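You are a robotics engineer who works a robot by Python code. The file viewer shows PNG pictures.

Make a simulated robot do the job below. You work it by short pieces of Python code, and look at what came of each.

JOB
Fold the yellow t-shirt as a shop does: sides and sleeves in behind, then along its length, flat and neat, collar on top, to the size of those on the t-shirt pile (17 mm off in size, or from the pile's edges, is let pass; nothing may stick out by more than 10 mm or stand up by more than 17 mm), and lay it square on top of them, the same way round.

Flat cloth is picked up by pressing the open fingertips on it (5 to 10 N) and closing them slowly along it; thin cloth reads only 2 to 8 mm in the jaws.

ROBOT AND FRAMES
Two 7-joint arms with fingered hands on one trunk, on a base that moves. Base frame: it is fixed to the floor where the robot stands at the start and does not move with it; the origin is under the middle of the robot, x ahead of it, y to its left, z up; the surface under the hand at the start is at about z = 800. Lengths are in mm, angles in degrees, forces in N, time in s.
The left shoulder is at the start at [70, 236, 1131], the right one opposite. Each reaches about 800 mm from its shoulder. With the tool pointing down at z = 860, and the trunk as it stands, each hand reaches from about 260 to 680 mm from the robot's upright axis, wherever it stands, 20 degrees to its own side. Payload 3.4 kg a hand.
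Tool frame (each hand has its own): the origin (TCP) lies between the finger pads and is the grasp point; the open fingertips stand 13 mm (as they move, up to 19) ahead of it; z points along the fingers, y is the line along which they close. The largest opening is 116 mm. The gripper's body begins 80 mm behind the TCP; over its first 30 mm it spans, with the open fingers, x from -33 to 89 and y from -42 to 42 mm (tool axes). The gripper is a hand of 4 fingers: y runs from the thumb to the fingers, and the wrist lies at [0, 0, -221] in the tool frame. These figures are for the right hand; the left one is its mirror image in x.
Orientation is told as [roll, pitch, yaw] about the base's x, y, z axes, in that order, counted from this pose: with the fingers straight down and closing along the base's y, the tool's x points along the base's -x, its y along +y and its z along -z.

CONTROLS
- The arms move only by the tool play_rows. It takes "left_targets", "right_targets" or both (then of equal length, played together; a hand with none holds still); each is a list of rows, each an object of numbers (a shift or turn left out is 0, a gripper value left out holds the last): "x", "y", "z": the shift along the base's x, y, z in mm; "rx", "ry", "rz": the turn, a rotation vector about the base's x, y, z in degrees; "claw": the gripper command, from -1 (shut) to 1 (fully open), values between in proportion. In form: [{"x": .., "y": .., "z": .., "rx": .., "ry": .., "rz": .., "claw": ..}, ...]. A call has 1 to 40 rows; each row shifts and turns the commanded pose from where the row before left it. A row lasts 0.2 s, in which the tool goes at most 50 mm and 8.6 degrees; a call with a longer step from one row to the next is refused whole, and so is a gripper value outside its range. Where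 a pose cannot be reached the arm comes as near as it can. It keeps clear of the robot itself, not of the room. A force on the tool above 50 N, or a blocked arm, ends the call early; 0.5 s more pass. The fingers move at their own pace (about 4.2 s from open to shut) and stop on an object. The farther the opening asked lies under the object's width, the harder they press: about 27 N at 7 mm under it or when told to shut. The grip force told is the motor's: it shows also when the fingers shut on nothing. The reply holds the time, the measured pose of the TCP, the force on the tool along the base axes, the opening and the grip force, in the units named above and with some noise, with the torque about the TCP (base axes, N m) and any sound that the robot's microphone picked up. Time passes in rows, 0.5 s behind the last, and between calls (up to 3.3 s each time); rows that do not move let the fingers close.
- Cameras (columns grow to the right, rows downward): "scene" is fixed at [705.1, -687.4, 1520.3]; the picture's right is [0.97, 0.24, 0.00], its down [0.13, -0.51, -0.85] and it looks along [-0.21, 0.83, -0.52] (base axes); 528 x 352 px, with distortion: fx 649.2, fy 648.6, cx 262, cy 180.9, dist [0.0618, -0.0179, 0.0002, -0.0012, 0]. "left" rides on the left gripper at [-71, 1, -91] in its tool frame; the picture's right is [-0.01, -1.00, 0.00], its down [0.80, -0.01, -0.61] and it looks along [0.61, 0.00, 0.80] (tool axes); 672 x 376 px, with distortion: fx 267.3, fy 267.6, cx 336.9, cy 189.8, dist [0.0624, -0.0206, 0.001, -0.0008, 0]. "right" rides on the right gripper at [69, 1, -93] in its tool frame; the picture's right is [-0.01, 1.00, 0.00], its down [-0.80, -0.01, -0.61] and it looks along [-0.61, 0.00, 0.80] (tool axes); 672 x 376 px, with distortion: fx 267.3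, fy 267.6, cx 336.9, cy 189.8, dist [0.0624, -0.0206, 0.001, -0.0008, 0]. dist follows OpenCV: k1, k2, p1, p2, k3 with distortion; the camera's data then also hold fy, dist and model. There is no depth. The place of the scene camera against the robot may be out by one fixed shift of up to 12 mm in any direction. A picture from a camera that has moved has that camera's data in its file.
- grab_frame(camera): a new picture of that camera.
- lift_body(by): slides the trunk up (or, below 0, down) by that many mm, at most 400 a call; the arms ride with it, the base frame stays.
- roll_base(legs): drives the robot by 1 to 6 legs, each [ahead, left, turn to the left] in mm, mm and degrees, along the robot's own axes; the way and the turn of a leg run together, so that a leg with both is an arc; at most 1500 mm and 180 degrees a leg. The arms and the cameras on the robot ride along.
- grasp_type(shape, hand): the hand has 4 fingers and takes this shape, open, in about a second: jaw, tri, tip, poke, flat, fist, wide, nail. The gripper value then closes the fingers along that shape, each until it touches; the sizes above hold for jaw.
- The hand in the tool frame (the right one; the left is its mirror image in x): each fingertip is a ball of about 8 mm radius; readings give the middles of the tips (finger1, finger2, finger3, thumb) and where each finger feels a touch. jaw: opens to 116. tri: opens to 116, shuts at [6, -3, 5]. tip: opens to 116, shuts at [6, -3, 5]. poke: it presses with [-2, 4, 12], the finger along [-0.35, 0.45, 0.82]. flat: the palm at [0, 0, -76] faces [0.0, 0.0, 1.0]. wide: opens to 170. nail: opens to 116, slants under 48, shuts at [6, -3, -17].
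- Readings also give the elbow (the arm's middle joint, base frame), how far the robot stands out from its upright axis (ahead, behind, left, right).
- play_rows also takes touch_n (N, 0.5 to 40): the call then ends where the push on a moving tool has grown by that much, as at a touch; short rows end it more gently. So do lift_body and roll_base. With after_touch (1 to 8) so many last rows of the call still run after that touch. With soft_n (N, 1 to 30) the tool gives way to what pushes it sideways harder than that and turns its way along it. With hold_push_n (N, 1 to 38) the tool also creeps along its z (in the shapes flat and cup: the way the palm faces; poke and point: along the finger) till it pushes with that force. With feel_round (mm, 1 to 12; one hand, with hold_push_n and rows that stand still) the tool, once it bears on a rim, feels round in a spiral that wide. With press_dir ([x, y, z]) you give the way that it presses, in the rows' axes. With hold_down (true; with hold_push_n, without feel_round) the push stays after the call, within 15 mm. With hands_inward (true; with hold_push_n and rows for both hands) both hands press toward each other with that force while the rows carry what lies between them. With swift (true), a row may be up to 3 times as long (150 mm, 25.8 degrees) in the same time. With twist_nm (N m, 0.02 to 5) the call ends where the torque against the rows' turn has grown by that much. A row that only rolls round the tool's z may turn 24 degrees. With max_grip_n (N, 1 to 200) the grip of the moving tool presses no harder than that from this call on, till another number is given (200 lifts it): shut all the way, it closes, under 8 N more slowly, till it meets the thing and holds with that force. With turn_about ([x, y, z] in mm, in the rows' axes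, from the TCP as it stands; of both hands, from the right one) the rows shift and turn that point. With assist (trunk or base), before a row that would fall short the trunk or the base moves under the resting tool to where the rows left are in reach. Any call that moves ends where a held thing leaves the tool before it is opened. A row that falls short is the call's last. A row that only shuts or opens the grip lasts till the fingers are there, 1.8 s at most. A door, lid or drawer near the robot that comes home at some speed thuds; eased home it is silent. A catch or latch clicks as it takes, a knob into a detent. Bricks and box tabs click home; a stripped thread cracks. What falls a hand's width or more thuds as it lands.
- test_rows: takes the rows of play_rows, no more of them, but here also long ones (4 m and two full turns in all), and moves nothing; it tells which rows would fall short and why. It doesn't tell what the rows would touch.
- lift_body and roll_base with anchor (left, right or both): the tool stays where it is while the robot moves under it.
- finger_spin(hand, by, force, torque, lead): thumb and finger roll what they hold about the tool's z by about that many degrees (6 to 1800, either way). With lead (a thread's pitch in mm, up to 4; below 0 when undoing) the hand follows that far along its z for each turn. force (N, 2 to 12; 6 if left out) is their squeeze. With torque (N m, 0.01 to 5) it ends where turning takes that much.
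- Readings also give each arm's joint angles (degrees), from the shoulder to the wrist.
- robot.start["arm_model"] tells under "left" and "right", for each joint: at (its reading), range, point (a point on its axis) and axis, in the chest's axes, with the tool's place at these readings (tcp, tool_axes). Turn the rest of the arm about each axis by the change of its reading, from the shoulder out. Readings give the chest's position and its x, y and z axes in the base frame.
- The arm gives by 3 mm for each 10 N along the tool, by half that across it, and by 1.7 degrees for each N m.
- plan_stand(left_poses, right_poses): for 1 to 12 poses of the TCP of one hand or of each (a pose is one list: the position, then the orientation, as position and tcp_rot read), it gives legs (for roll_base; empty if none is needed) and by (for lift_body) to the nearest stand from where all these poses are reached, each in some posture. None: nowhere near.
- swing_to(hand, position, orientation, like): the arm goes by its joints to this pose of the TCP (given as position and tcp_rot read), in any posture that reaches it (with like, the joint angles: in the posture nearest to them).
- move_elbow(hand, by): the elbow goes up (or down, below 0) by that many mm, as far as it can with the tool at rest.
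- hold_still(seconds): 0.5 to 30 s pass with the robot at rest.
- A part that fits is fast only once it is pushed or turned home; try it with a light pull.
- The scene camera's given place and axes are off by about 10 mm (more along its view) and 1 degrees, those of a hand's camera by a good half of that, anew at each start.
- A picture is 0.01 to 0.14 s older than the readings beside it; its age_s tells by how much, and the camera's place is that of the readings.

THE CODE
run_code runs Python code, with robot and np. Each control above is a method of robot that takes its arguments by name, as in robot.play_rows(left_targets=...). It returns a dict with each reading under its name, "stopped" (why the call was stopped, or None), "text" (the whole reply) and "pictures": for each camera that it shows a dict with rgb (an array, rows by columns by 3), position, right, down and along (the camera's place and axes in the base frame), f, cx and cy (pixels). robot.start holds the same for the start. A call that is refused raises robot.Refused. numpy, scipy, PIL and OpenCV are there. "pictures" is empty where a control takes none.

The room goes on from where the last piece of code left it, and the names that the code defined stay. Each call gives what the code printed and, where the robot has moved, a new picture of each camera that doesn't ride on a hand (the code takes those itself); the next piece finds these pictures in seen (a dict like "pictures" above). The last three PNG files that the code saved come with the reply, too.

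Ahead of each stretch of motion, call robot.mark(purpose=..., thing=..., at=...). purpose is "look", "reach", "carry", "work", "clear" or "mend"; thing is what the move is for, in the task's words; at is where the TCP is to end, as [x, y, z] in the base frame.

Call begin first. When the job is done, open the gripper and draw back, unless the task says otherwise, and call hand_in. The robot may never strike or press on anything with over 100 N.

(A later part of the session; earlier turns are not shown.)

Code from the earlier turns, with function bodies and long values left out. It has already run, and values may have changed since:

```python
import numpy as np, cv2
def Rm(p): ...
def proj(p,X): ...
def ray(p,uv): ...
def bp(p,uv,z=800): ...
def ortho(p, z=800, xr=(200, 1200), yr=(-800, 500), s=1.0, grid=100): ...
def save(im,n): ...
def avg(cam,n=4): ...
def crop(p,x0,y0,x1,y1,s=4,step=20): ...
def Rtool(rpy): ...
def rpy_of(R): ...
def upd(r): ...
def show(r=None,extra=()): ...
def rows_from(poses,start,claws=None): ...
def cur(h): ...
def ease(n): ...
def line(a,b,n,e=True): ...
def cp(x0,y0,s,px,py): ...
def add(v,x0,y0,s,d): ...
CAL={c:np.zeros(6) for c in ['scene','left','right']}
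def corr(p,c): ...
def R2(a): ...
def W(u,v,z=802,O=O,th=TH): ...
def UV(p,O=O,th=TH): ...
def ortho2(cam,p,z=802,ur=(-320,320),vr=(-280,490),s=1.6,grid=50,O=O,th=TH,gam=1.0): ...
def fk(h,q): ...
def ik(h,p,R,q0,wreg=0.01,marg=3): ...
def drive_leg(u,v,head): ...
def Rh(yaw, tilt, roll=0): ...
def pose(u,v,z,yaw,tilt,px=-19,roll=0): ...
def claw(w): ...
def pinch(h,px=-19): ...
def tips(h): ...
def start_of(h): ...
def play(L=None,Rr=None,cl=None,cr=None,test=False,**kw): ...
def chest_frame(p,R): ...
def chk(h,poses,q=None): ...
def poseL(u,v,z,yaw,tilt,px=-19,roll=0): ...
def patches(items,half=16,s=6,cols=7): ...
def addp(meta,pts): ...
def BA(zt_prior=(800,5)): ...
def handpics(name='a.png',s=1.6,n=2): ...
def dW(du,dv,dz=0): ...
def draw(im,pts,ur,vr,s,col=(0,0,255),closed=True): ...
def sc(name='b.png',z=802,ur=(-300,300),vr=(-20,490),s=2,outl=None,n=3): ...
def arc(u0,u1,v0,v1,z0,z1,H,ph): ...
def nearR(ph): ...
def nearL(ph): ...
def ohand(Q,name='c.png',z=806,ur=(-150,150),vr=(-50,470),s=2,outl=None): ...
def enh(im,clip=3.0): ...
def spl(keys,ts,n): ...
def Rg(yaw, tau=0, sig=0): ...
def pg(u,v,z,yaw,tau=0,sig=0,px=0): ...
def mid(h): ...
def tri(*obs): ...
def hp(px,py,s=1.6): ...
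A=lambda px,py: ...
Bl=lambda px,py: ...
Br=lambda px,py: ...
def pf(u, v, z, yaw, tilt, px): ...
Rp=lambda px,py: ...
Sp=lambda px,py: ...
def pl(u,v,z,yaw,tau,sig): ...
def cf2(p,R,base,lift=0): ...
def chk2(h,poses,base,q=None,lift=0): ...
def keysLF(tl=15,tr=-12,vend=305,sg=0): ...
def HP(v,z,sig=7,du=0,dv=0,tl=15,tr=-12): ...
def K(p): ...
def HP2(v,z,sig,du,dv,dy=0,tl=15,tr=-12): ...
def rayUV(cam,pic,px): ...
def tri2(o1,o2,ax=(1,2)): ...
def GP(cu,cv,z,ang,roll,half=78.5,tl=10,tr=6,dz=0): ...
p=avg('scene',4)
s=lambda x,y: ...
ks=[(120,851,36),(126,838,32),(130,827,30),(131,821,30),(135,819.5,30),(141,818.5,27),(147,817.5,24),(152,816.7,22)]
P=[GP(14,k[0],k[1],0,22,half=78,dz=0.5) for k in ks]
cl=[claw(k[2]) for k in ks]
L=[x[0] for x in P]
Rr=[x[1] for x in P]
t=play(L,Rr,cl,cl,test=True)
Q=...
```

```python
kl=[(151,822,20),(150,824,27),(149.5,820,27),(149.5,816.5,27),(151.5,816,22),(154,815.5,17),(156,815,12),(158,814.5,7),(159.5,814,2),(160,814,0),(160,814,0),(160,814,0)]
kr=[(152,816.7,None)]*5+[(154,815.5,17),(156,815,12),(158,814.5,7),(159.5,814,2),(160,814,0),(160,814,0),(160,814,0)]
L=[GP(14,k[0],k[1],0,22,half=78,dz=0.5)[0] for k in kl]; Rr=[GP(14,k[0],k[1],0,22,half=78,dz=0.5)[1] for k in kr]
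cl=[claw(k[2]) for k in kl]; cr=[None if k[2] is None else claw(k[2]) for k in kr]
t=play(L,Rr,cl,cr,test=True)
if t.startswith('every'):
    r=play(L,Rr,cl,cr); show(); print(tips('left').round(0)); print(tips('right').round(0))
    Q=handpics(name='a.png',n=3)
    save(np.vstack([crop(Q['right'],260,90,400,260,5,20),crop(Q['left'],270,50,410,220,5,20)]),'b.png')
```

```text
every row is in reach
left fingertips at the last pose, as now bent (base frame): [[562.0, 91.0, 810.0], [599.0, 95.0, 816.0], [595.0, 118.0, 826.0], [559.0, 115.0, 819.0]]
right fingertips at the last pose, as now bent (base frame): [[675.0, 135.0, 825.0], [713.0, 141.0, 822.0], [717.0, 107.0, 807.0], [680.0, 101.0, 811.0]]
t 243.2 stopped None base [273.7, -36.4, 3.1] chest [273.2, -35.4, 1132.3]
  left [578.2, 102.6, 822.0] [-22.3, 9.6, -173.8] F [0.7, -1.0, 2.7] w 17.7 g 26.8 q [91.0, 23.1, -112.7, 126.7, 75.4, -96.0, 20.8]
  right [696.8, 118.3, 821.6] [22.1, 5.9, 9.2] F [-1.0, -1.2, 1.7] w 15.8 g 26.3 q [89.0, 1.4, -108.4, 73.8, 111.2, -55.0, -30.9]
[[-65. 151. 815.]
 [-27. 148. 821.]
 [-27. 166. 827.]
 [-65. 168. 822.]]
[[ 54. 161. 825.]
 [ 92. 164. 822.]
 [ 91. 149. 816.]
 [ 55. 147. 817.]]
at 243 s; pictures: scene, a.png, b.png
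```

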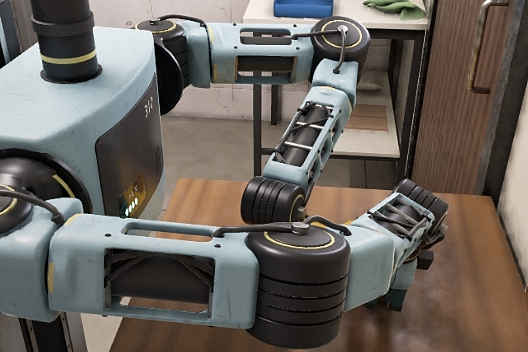

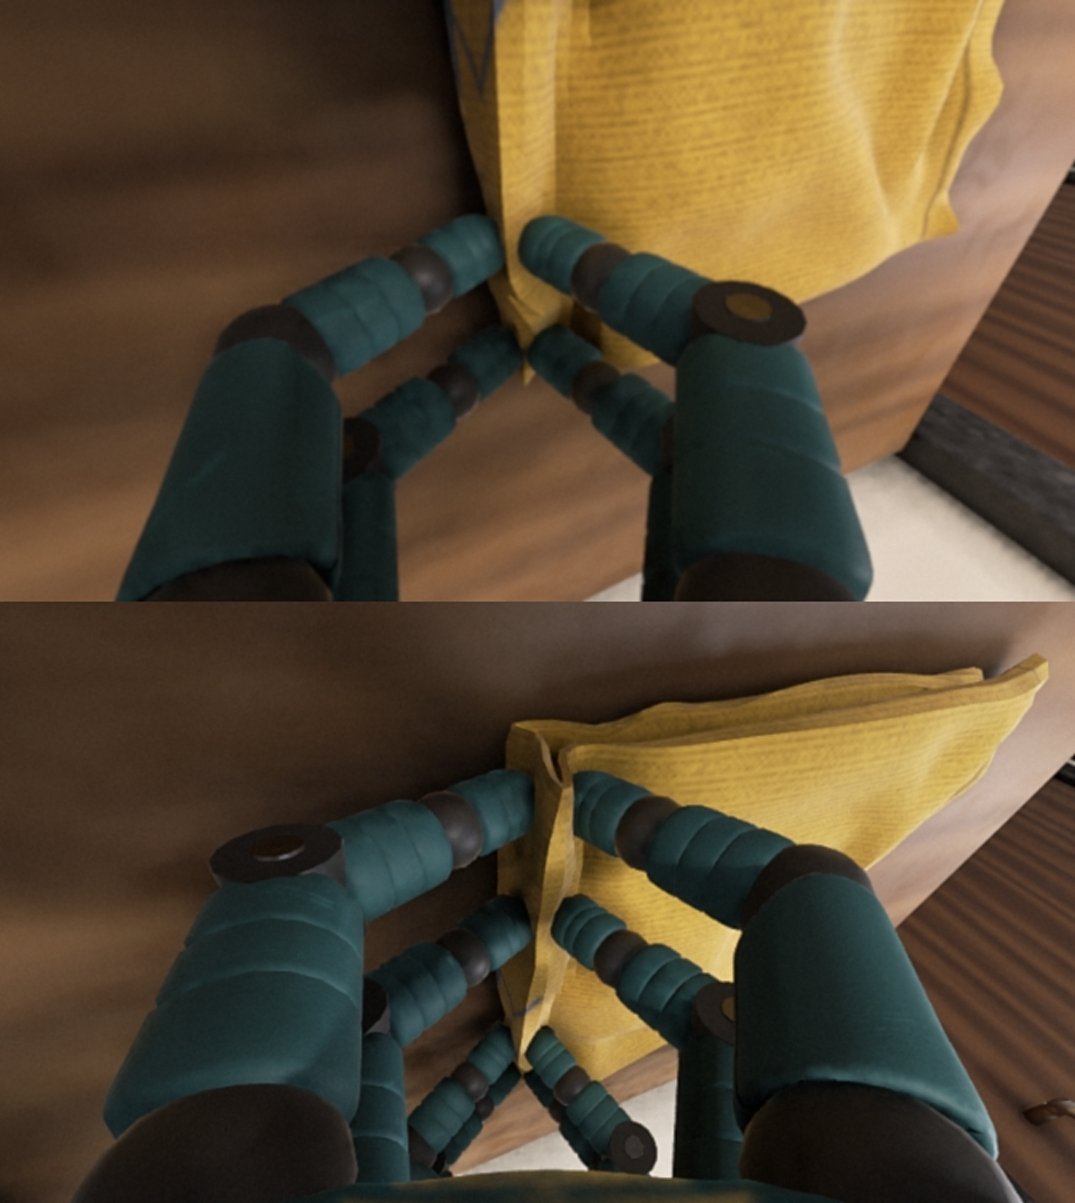

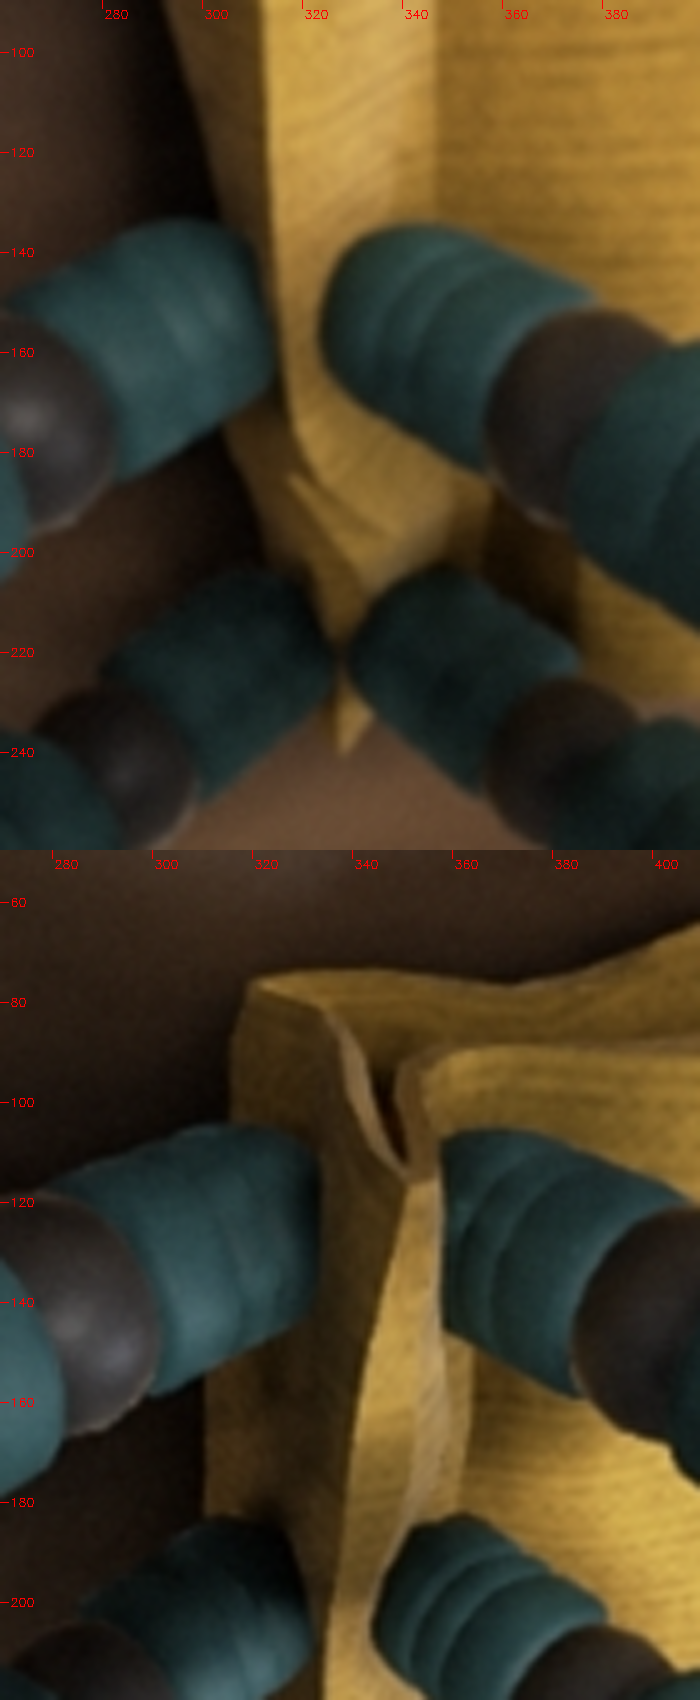

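```python
robot.mark(purpose='carry',thing='folded yellow t-shirt (onto the t-shirt pile)',at=W(100,-28,860).tolist())
a,b=GP(14,160,895,0,20,half=78,dz=0.5)
L=line(start_of('left'),a,6); Rr=line(start_of('right'),b,6)
t=play(L,Rr,test=True)
if t.startswith('every'):
    r=play(L,Rr); show()
    Q=handpics(name='a.png',n=2)
    save(np.vstack([crop(Q['right'],260,90,400,260,5,20),crop(Q['left'],270,50,410,220,5,20)]),'b.png')
```

```text
every row is in reach
left fingertips at the last pose, as now bent (base frame): [[561.0, 94.0, 896.0], [598.0, 97.0, 902.0], [596.0, 115.0, 907.0], [559.0, 112.0, 902.0]]
right fingertips at the last pose, as now bent (base frame): [[677.0, 123.0, 905.0], [714.0, 130.0, 902.0], [716.0, 115.0, 897.0], [680.0, 107.0, 899.0]]
t 244.9 stopped None base [273.7, -36.4, 3.1] chest [273.5, -34.8, 1132.8]
  left [578.4, 103.7, 902.5] [-20.5, 9.8, -173.8] F [0.6, 0.2, 0.4] w 17.5 g 27.0 q [99.6, 27.8, -102.7, 132.3, 87.6, -100.7, 18.5]
  right [696.8, 119.1, 902.3] [20.2, 5.7, 8.9] F [-0.9, 0.5, -0.8] w 15.6 g 27.1 q [98.2, 2.2, -104.1, 76.8, 115.7, -62.6, -27.2]
at 245 s; pictures: scene, a.png, b.png
```

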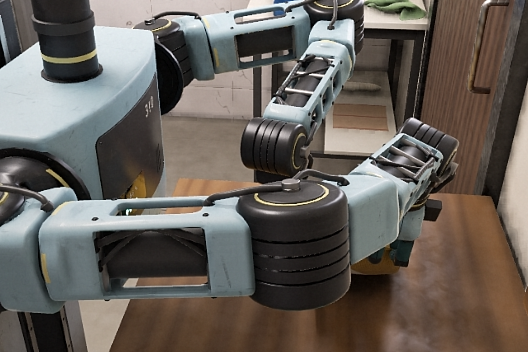

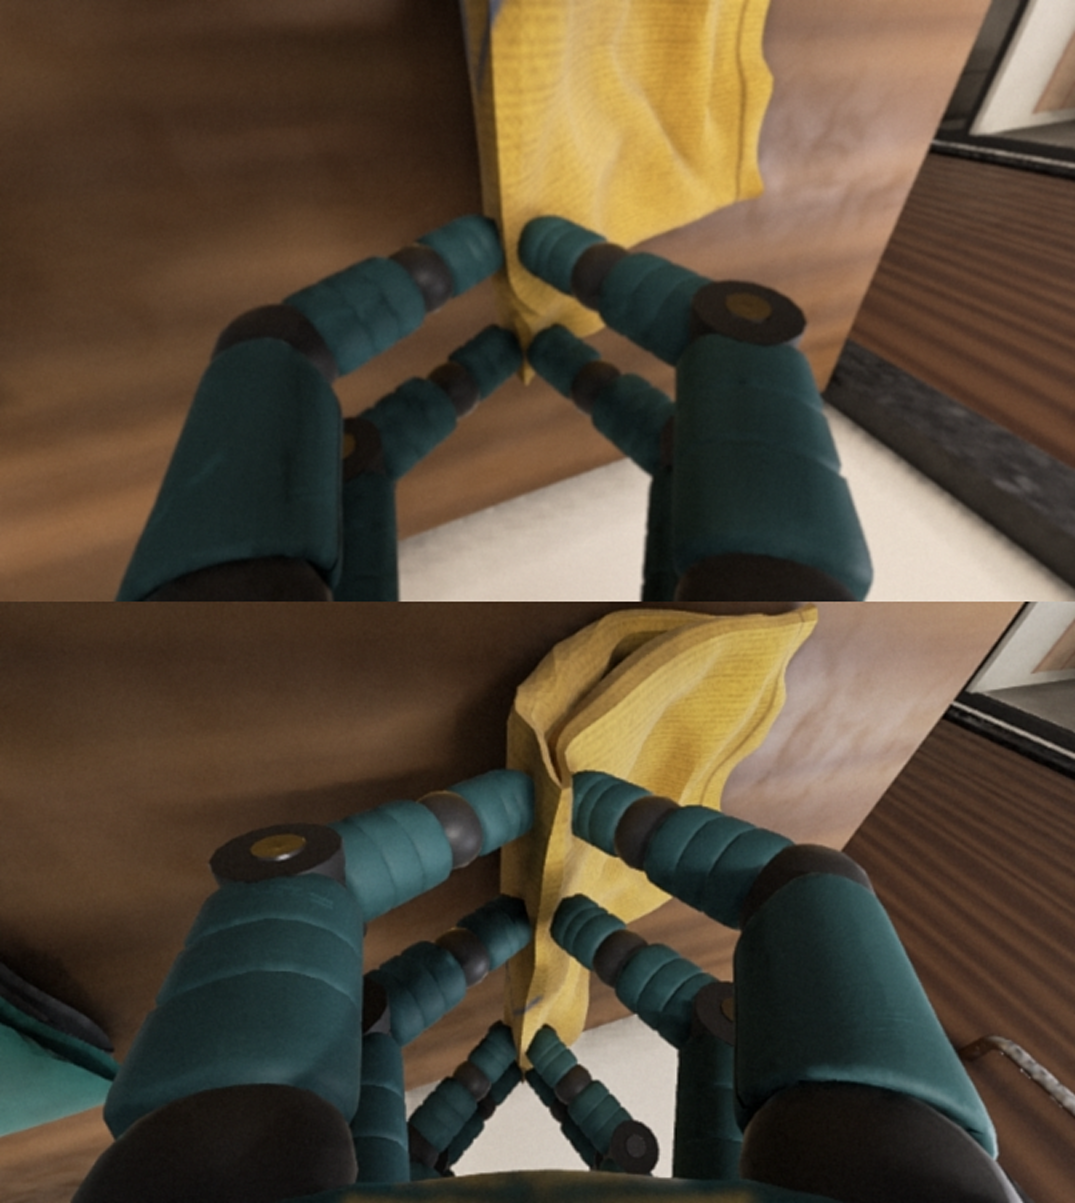

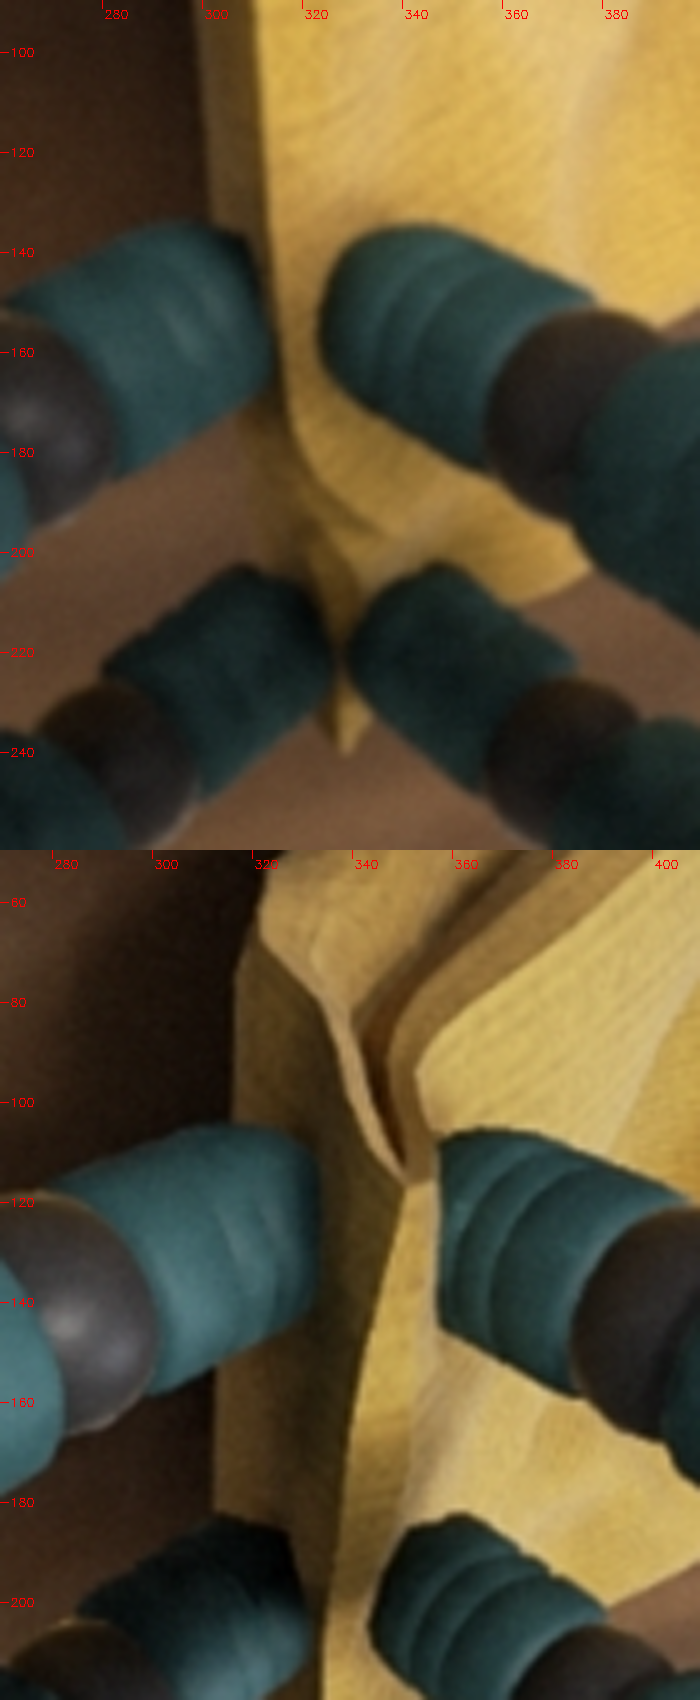

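```python
KK=spl([[14,160,895,0,20],[14,163,970,0,12],[12,158,1035,0,4],[5,140,1076,-6,0]],[0,0.38,0.68,1],11)
P=[GP(*k,half=78,dz=0.5) for k in KK]
L=[x[0] for x in P]; Rr=[x[1] for x in P]
t=play(L,Rr,test=True)
if t.startswith('every'):
    r=play(L,Rr); show()
    Q=handpics(name='a.png',n=2)
    p=avg('scene',3); save(crop(p,240,150,430,330,6,20),'b.png')
```

```text
every row is in reach
left fingertips at the last pose, as now bent (base frame): [[553.0, 82.0, 1080.0], [590.0, 82.0, 1086.0], [590.0, 101.0, 1086.0], [553.0, 101.0, 1079.0]]
right fingertips at the last pose, as now bent (base frame): [[672.0, 100.0, 1085.0], [709.0, 103.0, 1081.0], [710.0, 87.0, 1080.0], [673.0, 83.0, 1084.0]]
t 248.3 stopped None base [273.7, -36.4, 3.1] chest [273.2, -34.3, 1132.6]
  left [571.4, 91.3, 1084.0] [0.0, 9.9, -177.9] F [0.6, 0.2, -0.1] w 15.6 g 27.2 q [113.4, 43.7, -73.3, 132.0, 115.0, -102.0, 1.5]
  right [690.9, 94.6, 1084.1] [0.2, 6.0, 1.8] F [-0.1, -0.4, -0.7] w 15.1 g 27.4 q [118.9, -10.4, -96.7, 55.7, 125.7, -98.5, -21.9]
at 249 s; pictures: scene, a.png, b.png
```

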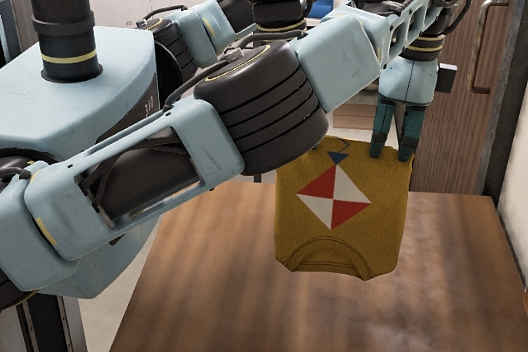

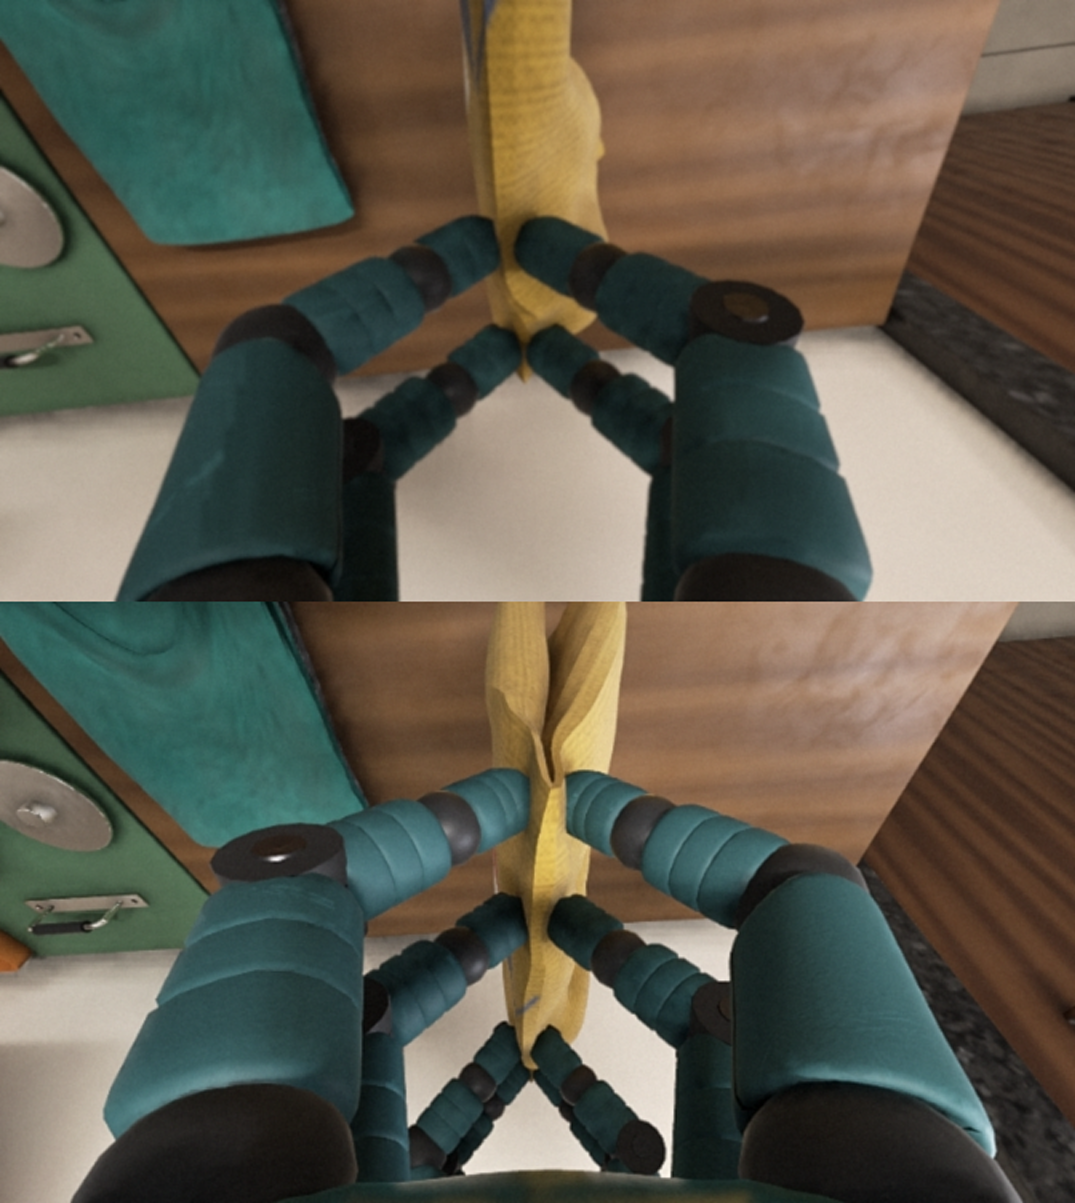

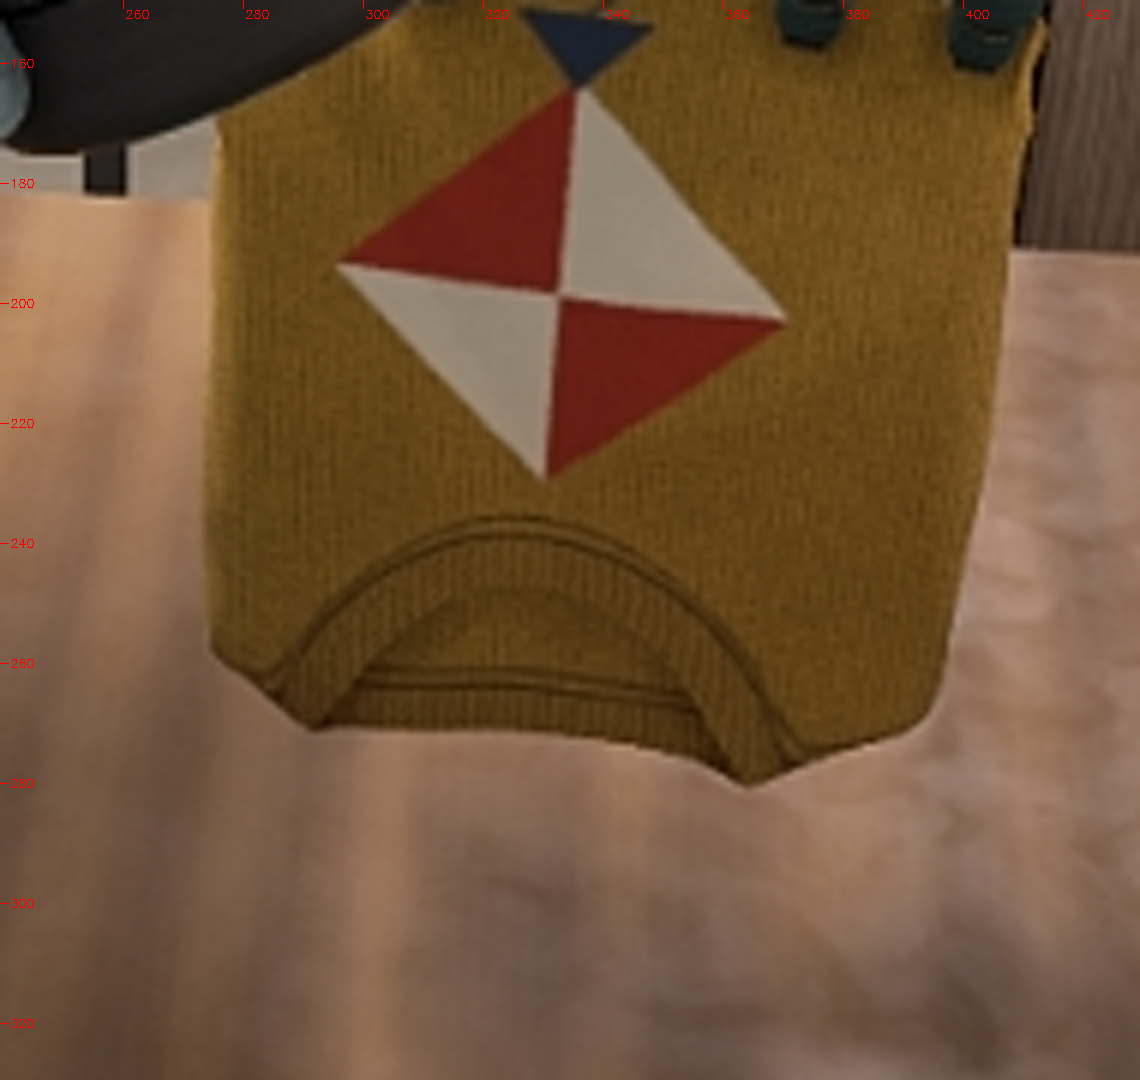

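```python
pl0=pinch('left'); pr0=pinch('right'); print(pl0,pr0)
c=(pl0+pr0)/2; e1=(pr0-pl0); e1[2]=0; e1/=np.linalg.norm(e1); n=np.array([-e1[1],e1[0],0])
def onplane(cam,pic,px,off):
    a,d=rayUV(cam,pic,px); t=((c+off*n-a)@n)/(d@n); x=a+t*d-c
    return [round(float(x@e1),1),round(float(x[2]),1)]
s=lambda x,y:cp(240,150,6,x,y)
pts=dict(tipL=(315,729),tipR=(750,786),shL=(212,647),shR=(935,712),backneck=(530,732),edgeL1=(214,140),edgeL2=(205,450),edgeR1=(1030,130),edgeR2=(993,430),logoT=(580,88),logoB=(545,480),logoL=(337,263),logoR=(788,322))
for off in (-12,-4,6):
    print(off,{k:onplane('scene',p,s(*v),off) for k,v in pts.items()})
print('topR',onplane('scene',p,(414,141),0),onplane('scene',p,(418,146),0),'topmid',onplane('scene',p,(345,138),0))
# rectified picture of the hanging packet
gx,gz=np.meshgrid(np.arange(-130,130,1/3),np.arange(40,-270,-1/3))
X=c+(-8)*n+gx[...,None]*e1+gz[...,None]*np.array([0,0,1.])
Xb=np.array([W(*x) for x in (np.zeros(3),[1,0,0],[0,1,0],[0,0,1])]); Xw=Xb[0]+X@(Xb[1:]-Xb[0])
uv=proj(corr(p,CAL['scene']),Xw.reshape(-1,3)).reshape(*gx.shape,2).astype(np.float32)
im=cv2.remap(p['rgb'],uv[...,0],uv[...,1],cv2.INTER_CUBIC)
for x in range(-100,101,50): cv2.line(im,((x+130)*3,0),((x+130)*3,930),(255,255,255),1)
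for z in range(0,-251,-50): cv2.line(im,(0,(40-z)*3),(780,(40-z)*3),(255,255,255),1)
save(im,'b.png')
ohand(Q,name='c.png',z=837,ur=(-150,160),vr=(-260,40),s=2.6)
```

```text
[ -72.4304686   148.33334623 1075.80780046] [  82.42609458  131.43773351 1077.14138002]
-12 {'tipL': [-62.3, -213.3], 'tipR': [45.9, -211.4], 'shL': [-89.0, -191.7], 'shR': [87.1, -180.4], 'backneck': [-8.7, -204.4], 'edgeL1': [-91.1, -43.7], 'edgeL2': [-91.8, -131.6], 'edgeR1': [88.9, -17.1], 'edgeR2': [90.7, -96.9], 'logoT': [-8.7, -19.1], 'logoB': [-9.7, -127.3], 'logoL': [-61.5, -73.2], 'logoR': [42.3, -74.4]}
-4 {'tipL': [-63.5, -220.0], 'tipR': [45.8, -218.2], 'shL': [-90.5, -198.3], 'shR': [87.5, -186.9], 'backneck': [-9.3, -211.1], 'edgeL1': [-92.6, -48.7], 'edgeL2': [-93.3, -137.5], 'edgeR1': [89.4, -21.8], 'edgeR2': [91.1, -102.4], 'logoT': [-9.3, -23.8], 'logoB': [-10.4, -133.2], 'logoL': [-62.7, -78.5], 'logoR': [42.3, -79.7]}
6 {'tipL': [-65.0, -228.5], 'tipR': [45.8, -226.6], 'shL': [-92.3, -206.5], 'shR': [88.0, -194.9], 'backneck': [-10.1, -219.4], 'edgeL1': [-94.4, -54.9], 'edgeL2': [-95.1, -144.9], 'edgeR1': [89.9, -27.6], 'edgeR2': [91.7, -109.4], 'logoT': [-10.0, -29.7], 'logoB': [-11.1, -140.5], 'logoL': [-64.1, -85.1], 'logoR': [42.2, -86.3]}
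topR [87.4, 21.1] [93.3, 14.4] topmid [-0.7, 15.1]
at 249 s; pictures: b.png, c.png
```

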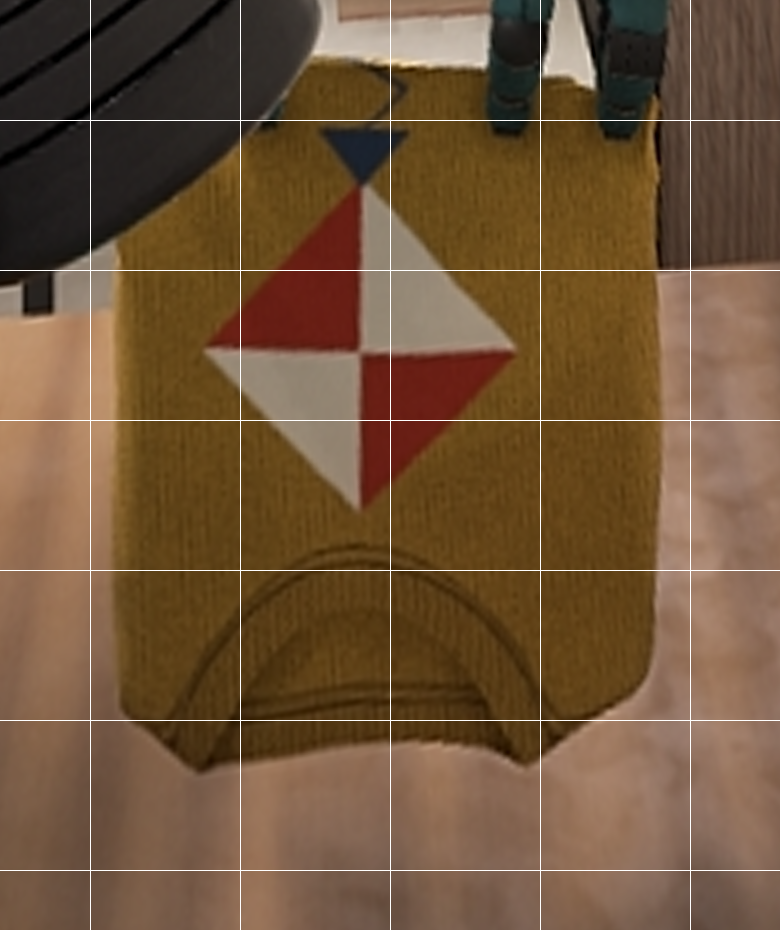

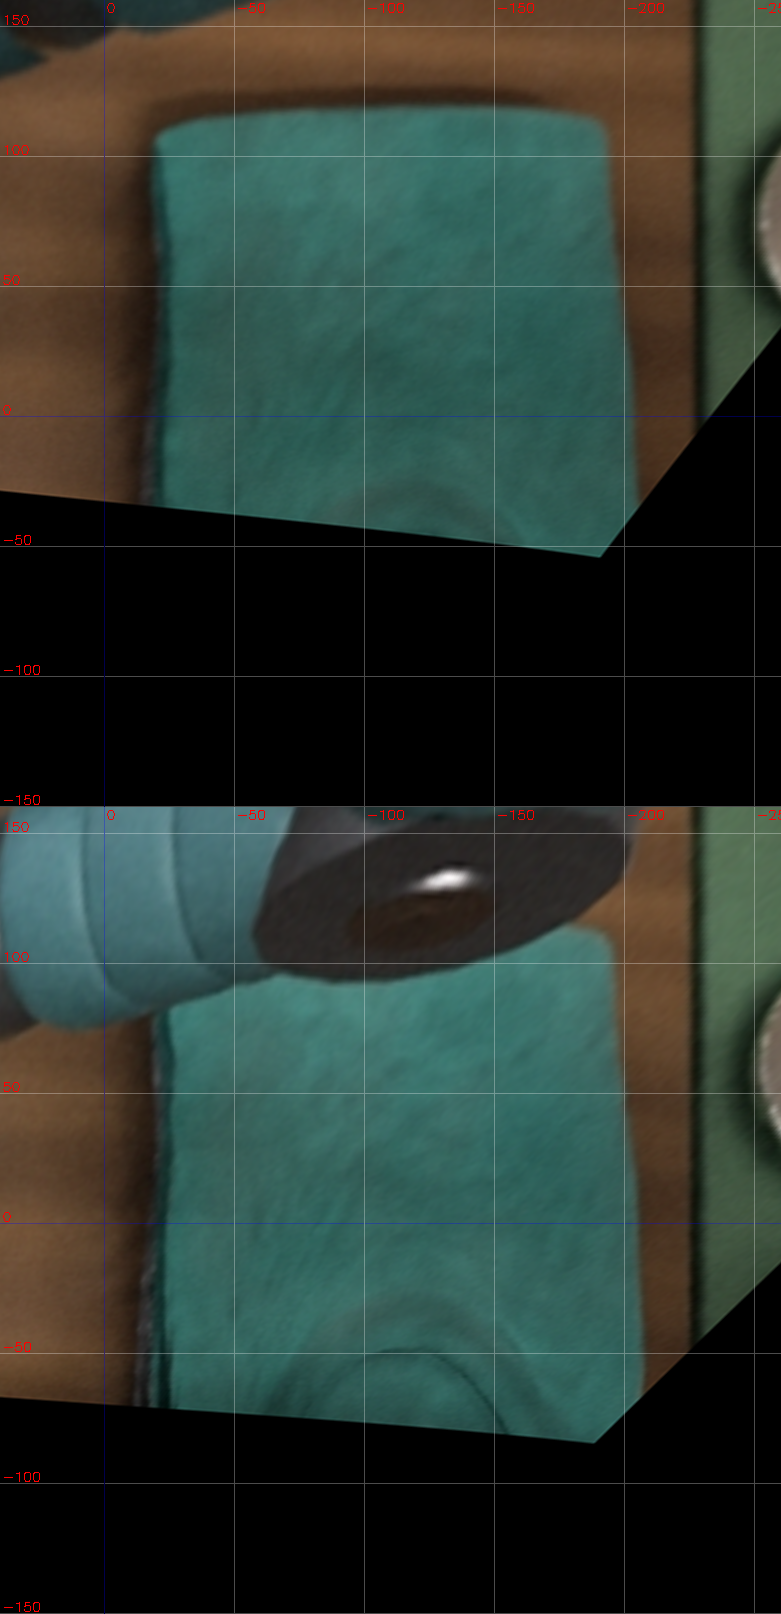

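```python
KK=spl([[5,140,1076,-6,0],[-62,20,1080,-44,-6],[-150,-121,1072,-87.5,-15]],[0,0.5,1],22)
P=[GP(*k,half=78,dz=0.5) for k in KK]
L=[x[0] for x in P]; Rr=[x[1] for x in P]
P3=[GP(-150,-121,z,-87.5,-15,half=78,dz=0.5) for z in (1055,1035,1022)]
print(max(np.linalg.norm([x['x'],x['y'],x['z']]) for x in rows_from(Rr,start_of('right'))),max(np.linalg.norm([x['rx'],x['ry'],x['rz']]) for x in rows_from(Rr,start_of('right'))))
t=play(L+[x[0] for x in P3],Rr+[x[1] for x in P3],test=True)
bs=(-367.1,61,3.1)
for x,y in zip(chk2('left',L[::3]+[P3[-1][0]],bs),chk2('right',Rr[::3]+[P3[-1][1]],bs)): print(x[0],float(x[1]),x[2],'|',y[0],float(y[1]),y[2])
```

```text
26.68250899235638 5.674798689529583
every row is in reach
left fingertips at the last pose, as now bent (base frame): [[492.0, -111.0, 1027.0], [499.0, -148.0, 1034.0], [516.0, -145.0, 1029.0], [510.0, -109.0, 1022.0]]
right fingertips at the last pose, as now bent (base frame): [[528.0, -226.0, 1029.0], [535.0, -263.0, 1025.0], [520.0, -266.0, 1028.0], [511.0, -230.0, 1033.0]]
[113, 44, -73, 133, 115, -102, 1] 0.0 286 | [119, -10, -97, 57, 126, -98, -21] 0.0 534
[113, 42, -72, 133, 116, -100, -2] 0.0 285 | [121, -3, -97, 67, 127, -97, -13] 0.0 513
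[111, 38, -69, 133, 117, -98, -9] 0.0 286 | [124, 8, -99, 82, 130, -94, 1] 0.0 473
[109, 33, -67, 131, 117, -95, -20] 0.0 295 | [129, 21, -101, 98, 133, -93, 16] 0.0 422
[106, 25, -67, 126, 116, -92, -33] 0.0 315 | [135, 37, -105, 113, 137, -93, 32] 0.0 367
[103, 15, -67, 118, 116, -91, -47] 0.0 346 | [140, 52, -109, 125, 139, -96, 45] 0.0 319
[101, 6, -68, 110, 116, -91, -58] 0.0 379 | [145, 66, -111, 132, 140, -102, 55] 0.0 289
[100, 3, -69, 106, 116, -92, -63] 0.0 394 | [146, 72, -112, 134, 140, -105, 59] 0.0 278
[96, 4, -74, 111, 110, -87, -63] 0.0 376 | [142, 75, -117, 140, 132, -99, 58] 0.0 253
at 249 s; pictures: scene
```

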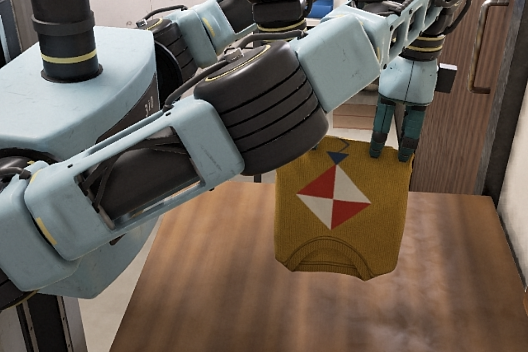

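```python
robot.mark(purpose='carry',thing='folded yellow t-shirt (onto the t-shirt pile)',at=W(101,-31,855).tolist())
r=play(L,Rr); show()
print(pinch('left'),pinch('right'))
Q=handpics(name='a.png',n=3)
ohand(Q,name='c.png',z=837,ur=(-220,160),vr=(-260,60),s=2.2)
```

```text
t 254.6 stopped None base [273.7, -36.4, 3.1] chest [272.7, -37.0, 1132.5]
  left [504.7, -127.8, 1081.0] [15.3, 9.8, 101.7] F [0.5, -0.1, -1.4] w 14.6 g 26.9 q [100.2, 3.0, -68.6, 105.8, 115.9, -92.2, -63.6]
  right [525.6, -246.1, 1079.8] [-15.1, 5.7, -80.4] F [0.8, 0.5, -1.0] w 14.5 g 27.1 q [145.2, 71.3, -111.3, 133.6, 139.9, -104.5, 58.6]
[-153.34842659  -43.54926327 1073.01360702] [-147.15887868 -199.83132638 1073.10943016]
at 255 s; pictures: scene, a.png, c.png
```

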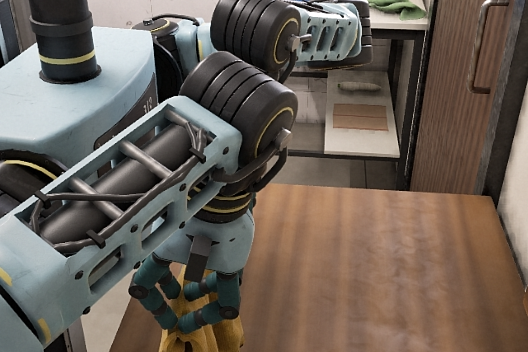

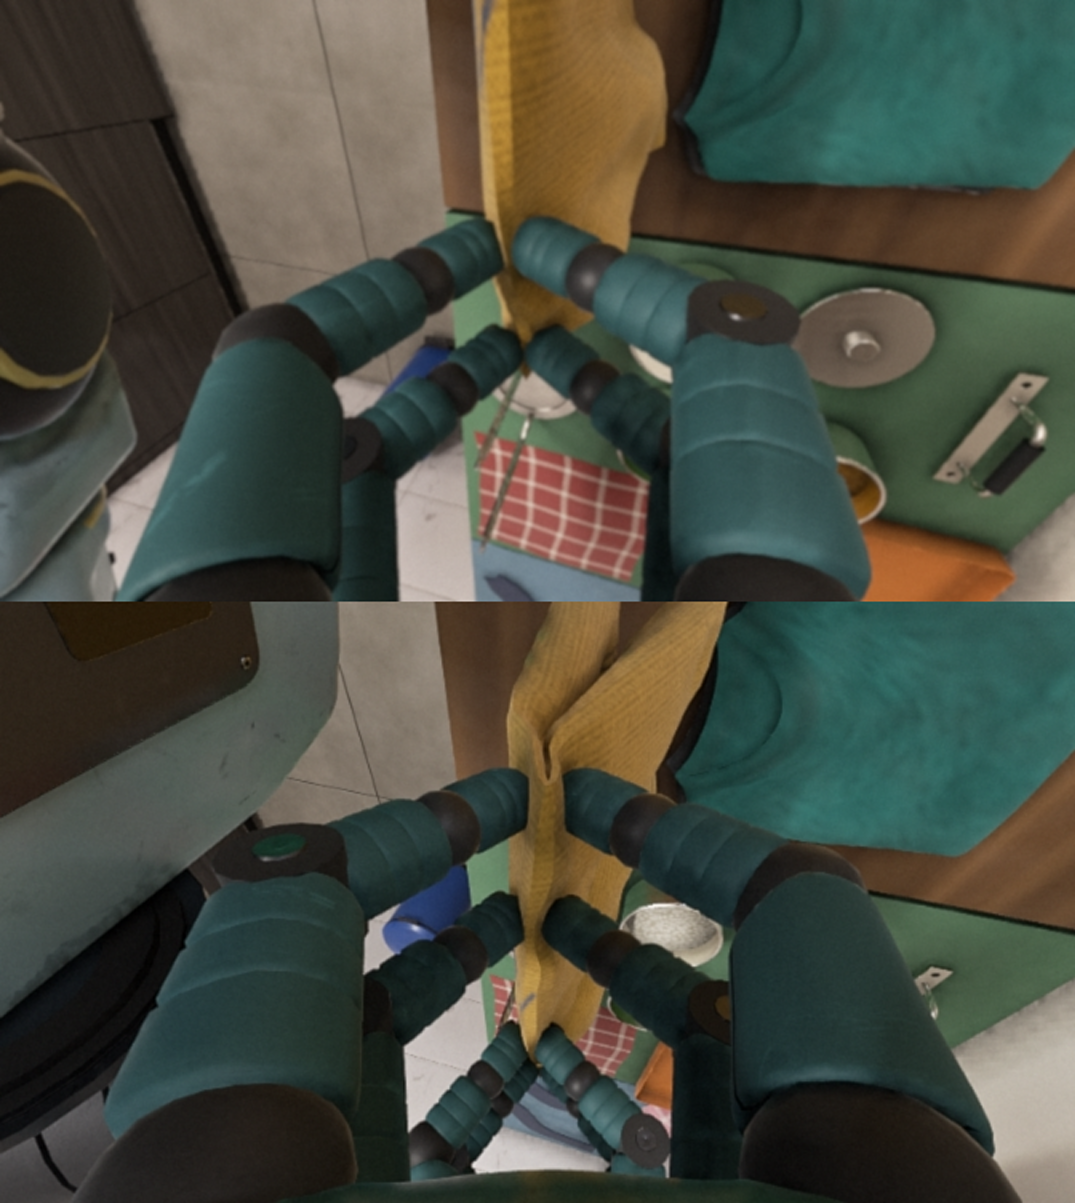

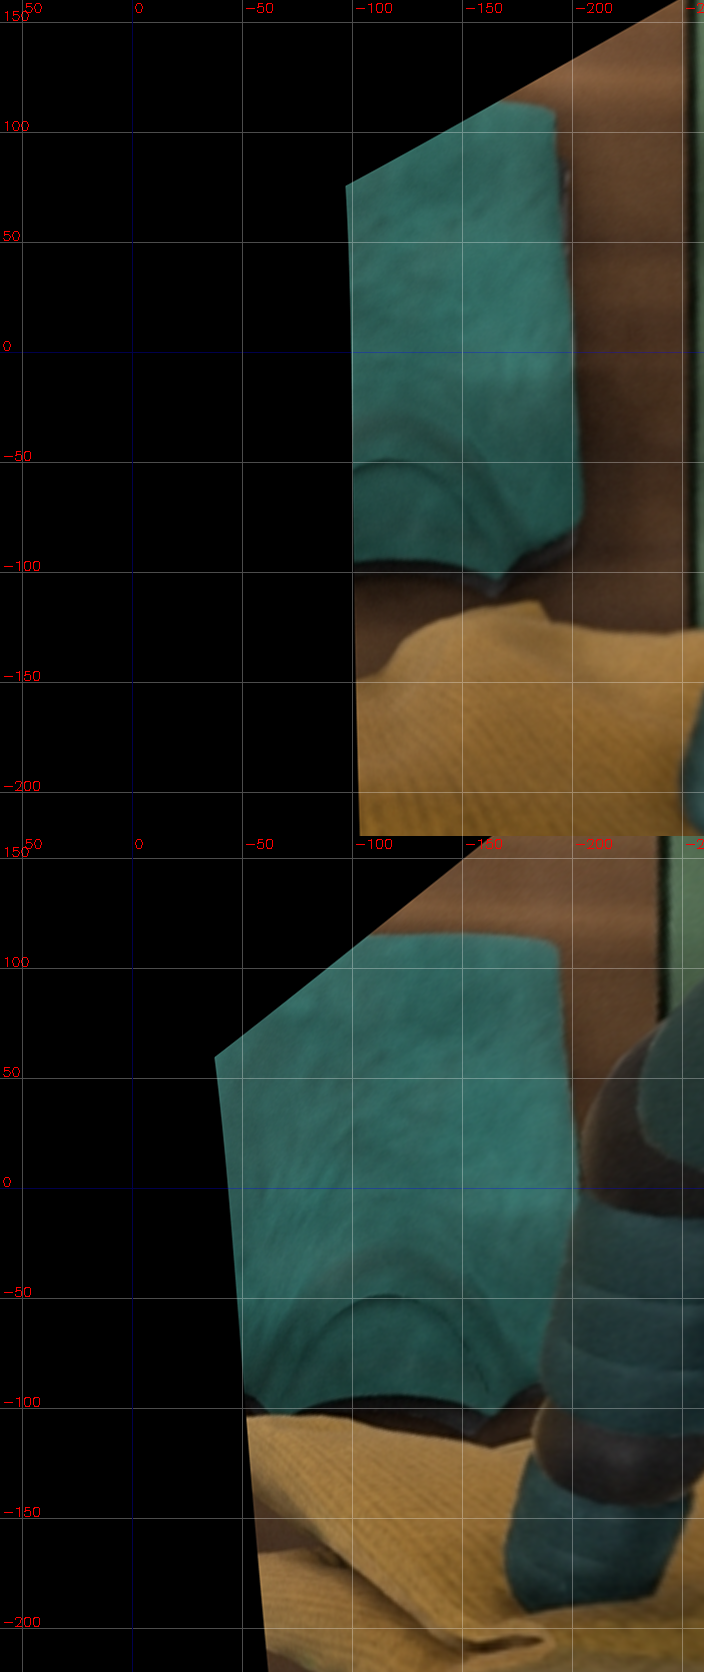

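```python
KK=spl([[-150,-121,1072,-87.5,-15],[-163,-119,1046,-87.5,-18],[-157,-118,1020,-87.5,-19],[-120,-117.5,1015,-87.5,-18],[-65,-116,1002,-87.5,-17]],[0,0.25,0.48,0.72,1],16)
P=[GP(*k,half=78,dz=0.5) for k in KK]
L=[x[0] for x in P]; Rr=[x[1] for x in P]
print(KK[:,[0,2]].round().T)
t=play(L,Rr,test=True)
if t.startswith('every'):
    r=play(L,Rr); show()
    Q=handpics(name='a.png',n=3)
    ohand(Q,name='c.png',z=837,ur=(-220,160),vr=(-260,60),s=2.2)
```

```text
[[-152. -155. -160. -163. -164. -163. -160. -155. -148. -139. -127. -113.
   -96.  -81.  -69.  -65.]
 [1070. 1064. 1055. 1046. 1037. 1029. 1023. 1019. 1017. 1017. 1016. 1014.
  1010. 1006. 1003. 1002.]]
every row is in reach
left fingertips at the last pose, as now bent (base frame): [[575.0, -95.0, 1007.0], [582.0, -132.0, 1013.0], [599.0, -129.0, 1010.0], [593.0, -92.0, 1002.0]]
right fingertips at the last pose, as now bent (base frame): [[611.0, -210.0, 1010.0], [619.0, -247.0, 1005.0], [604.0, -249.0, 1008.0], [596.0, -215.0, 1013.0]]
t 258.5 stopped None base [273.7, -36.4, 3.1] chest [273.5, -36.8, 1132.0]
  left [588.0, -111.3, 1010.7] [17.3, 10.0, 102.0] F [0.2, 0.1, -0.3] w 14.6 g 26.9 q [92.4, 9.0, -76.9, 98.8, 109.8, -90.1, -80.2]
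  right [609.2, -229.5, 1009.8] [-17.1, 5.9, -80.3] F [1.0, 0.4, -1.1] w 14.6 g 27.1 q [132.7, 59.4, -120.2, 121.1, 128.0, -93.4, 47.8]
at 259 s; pictures: scene, a.png, c.png
```

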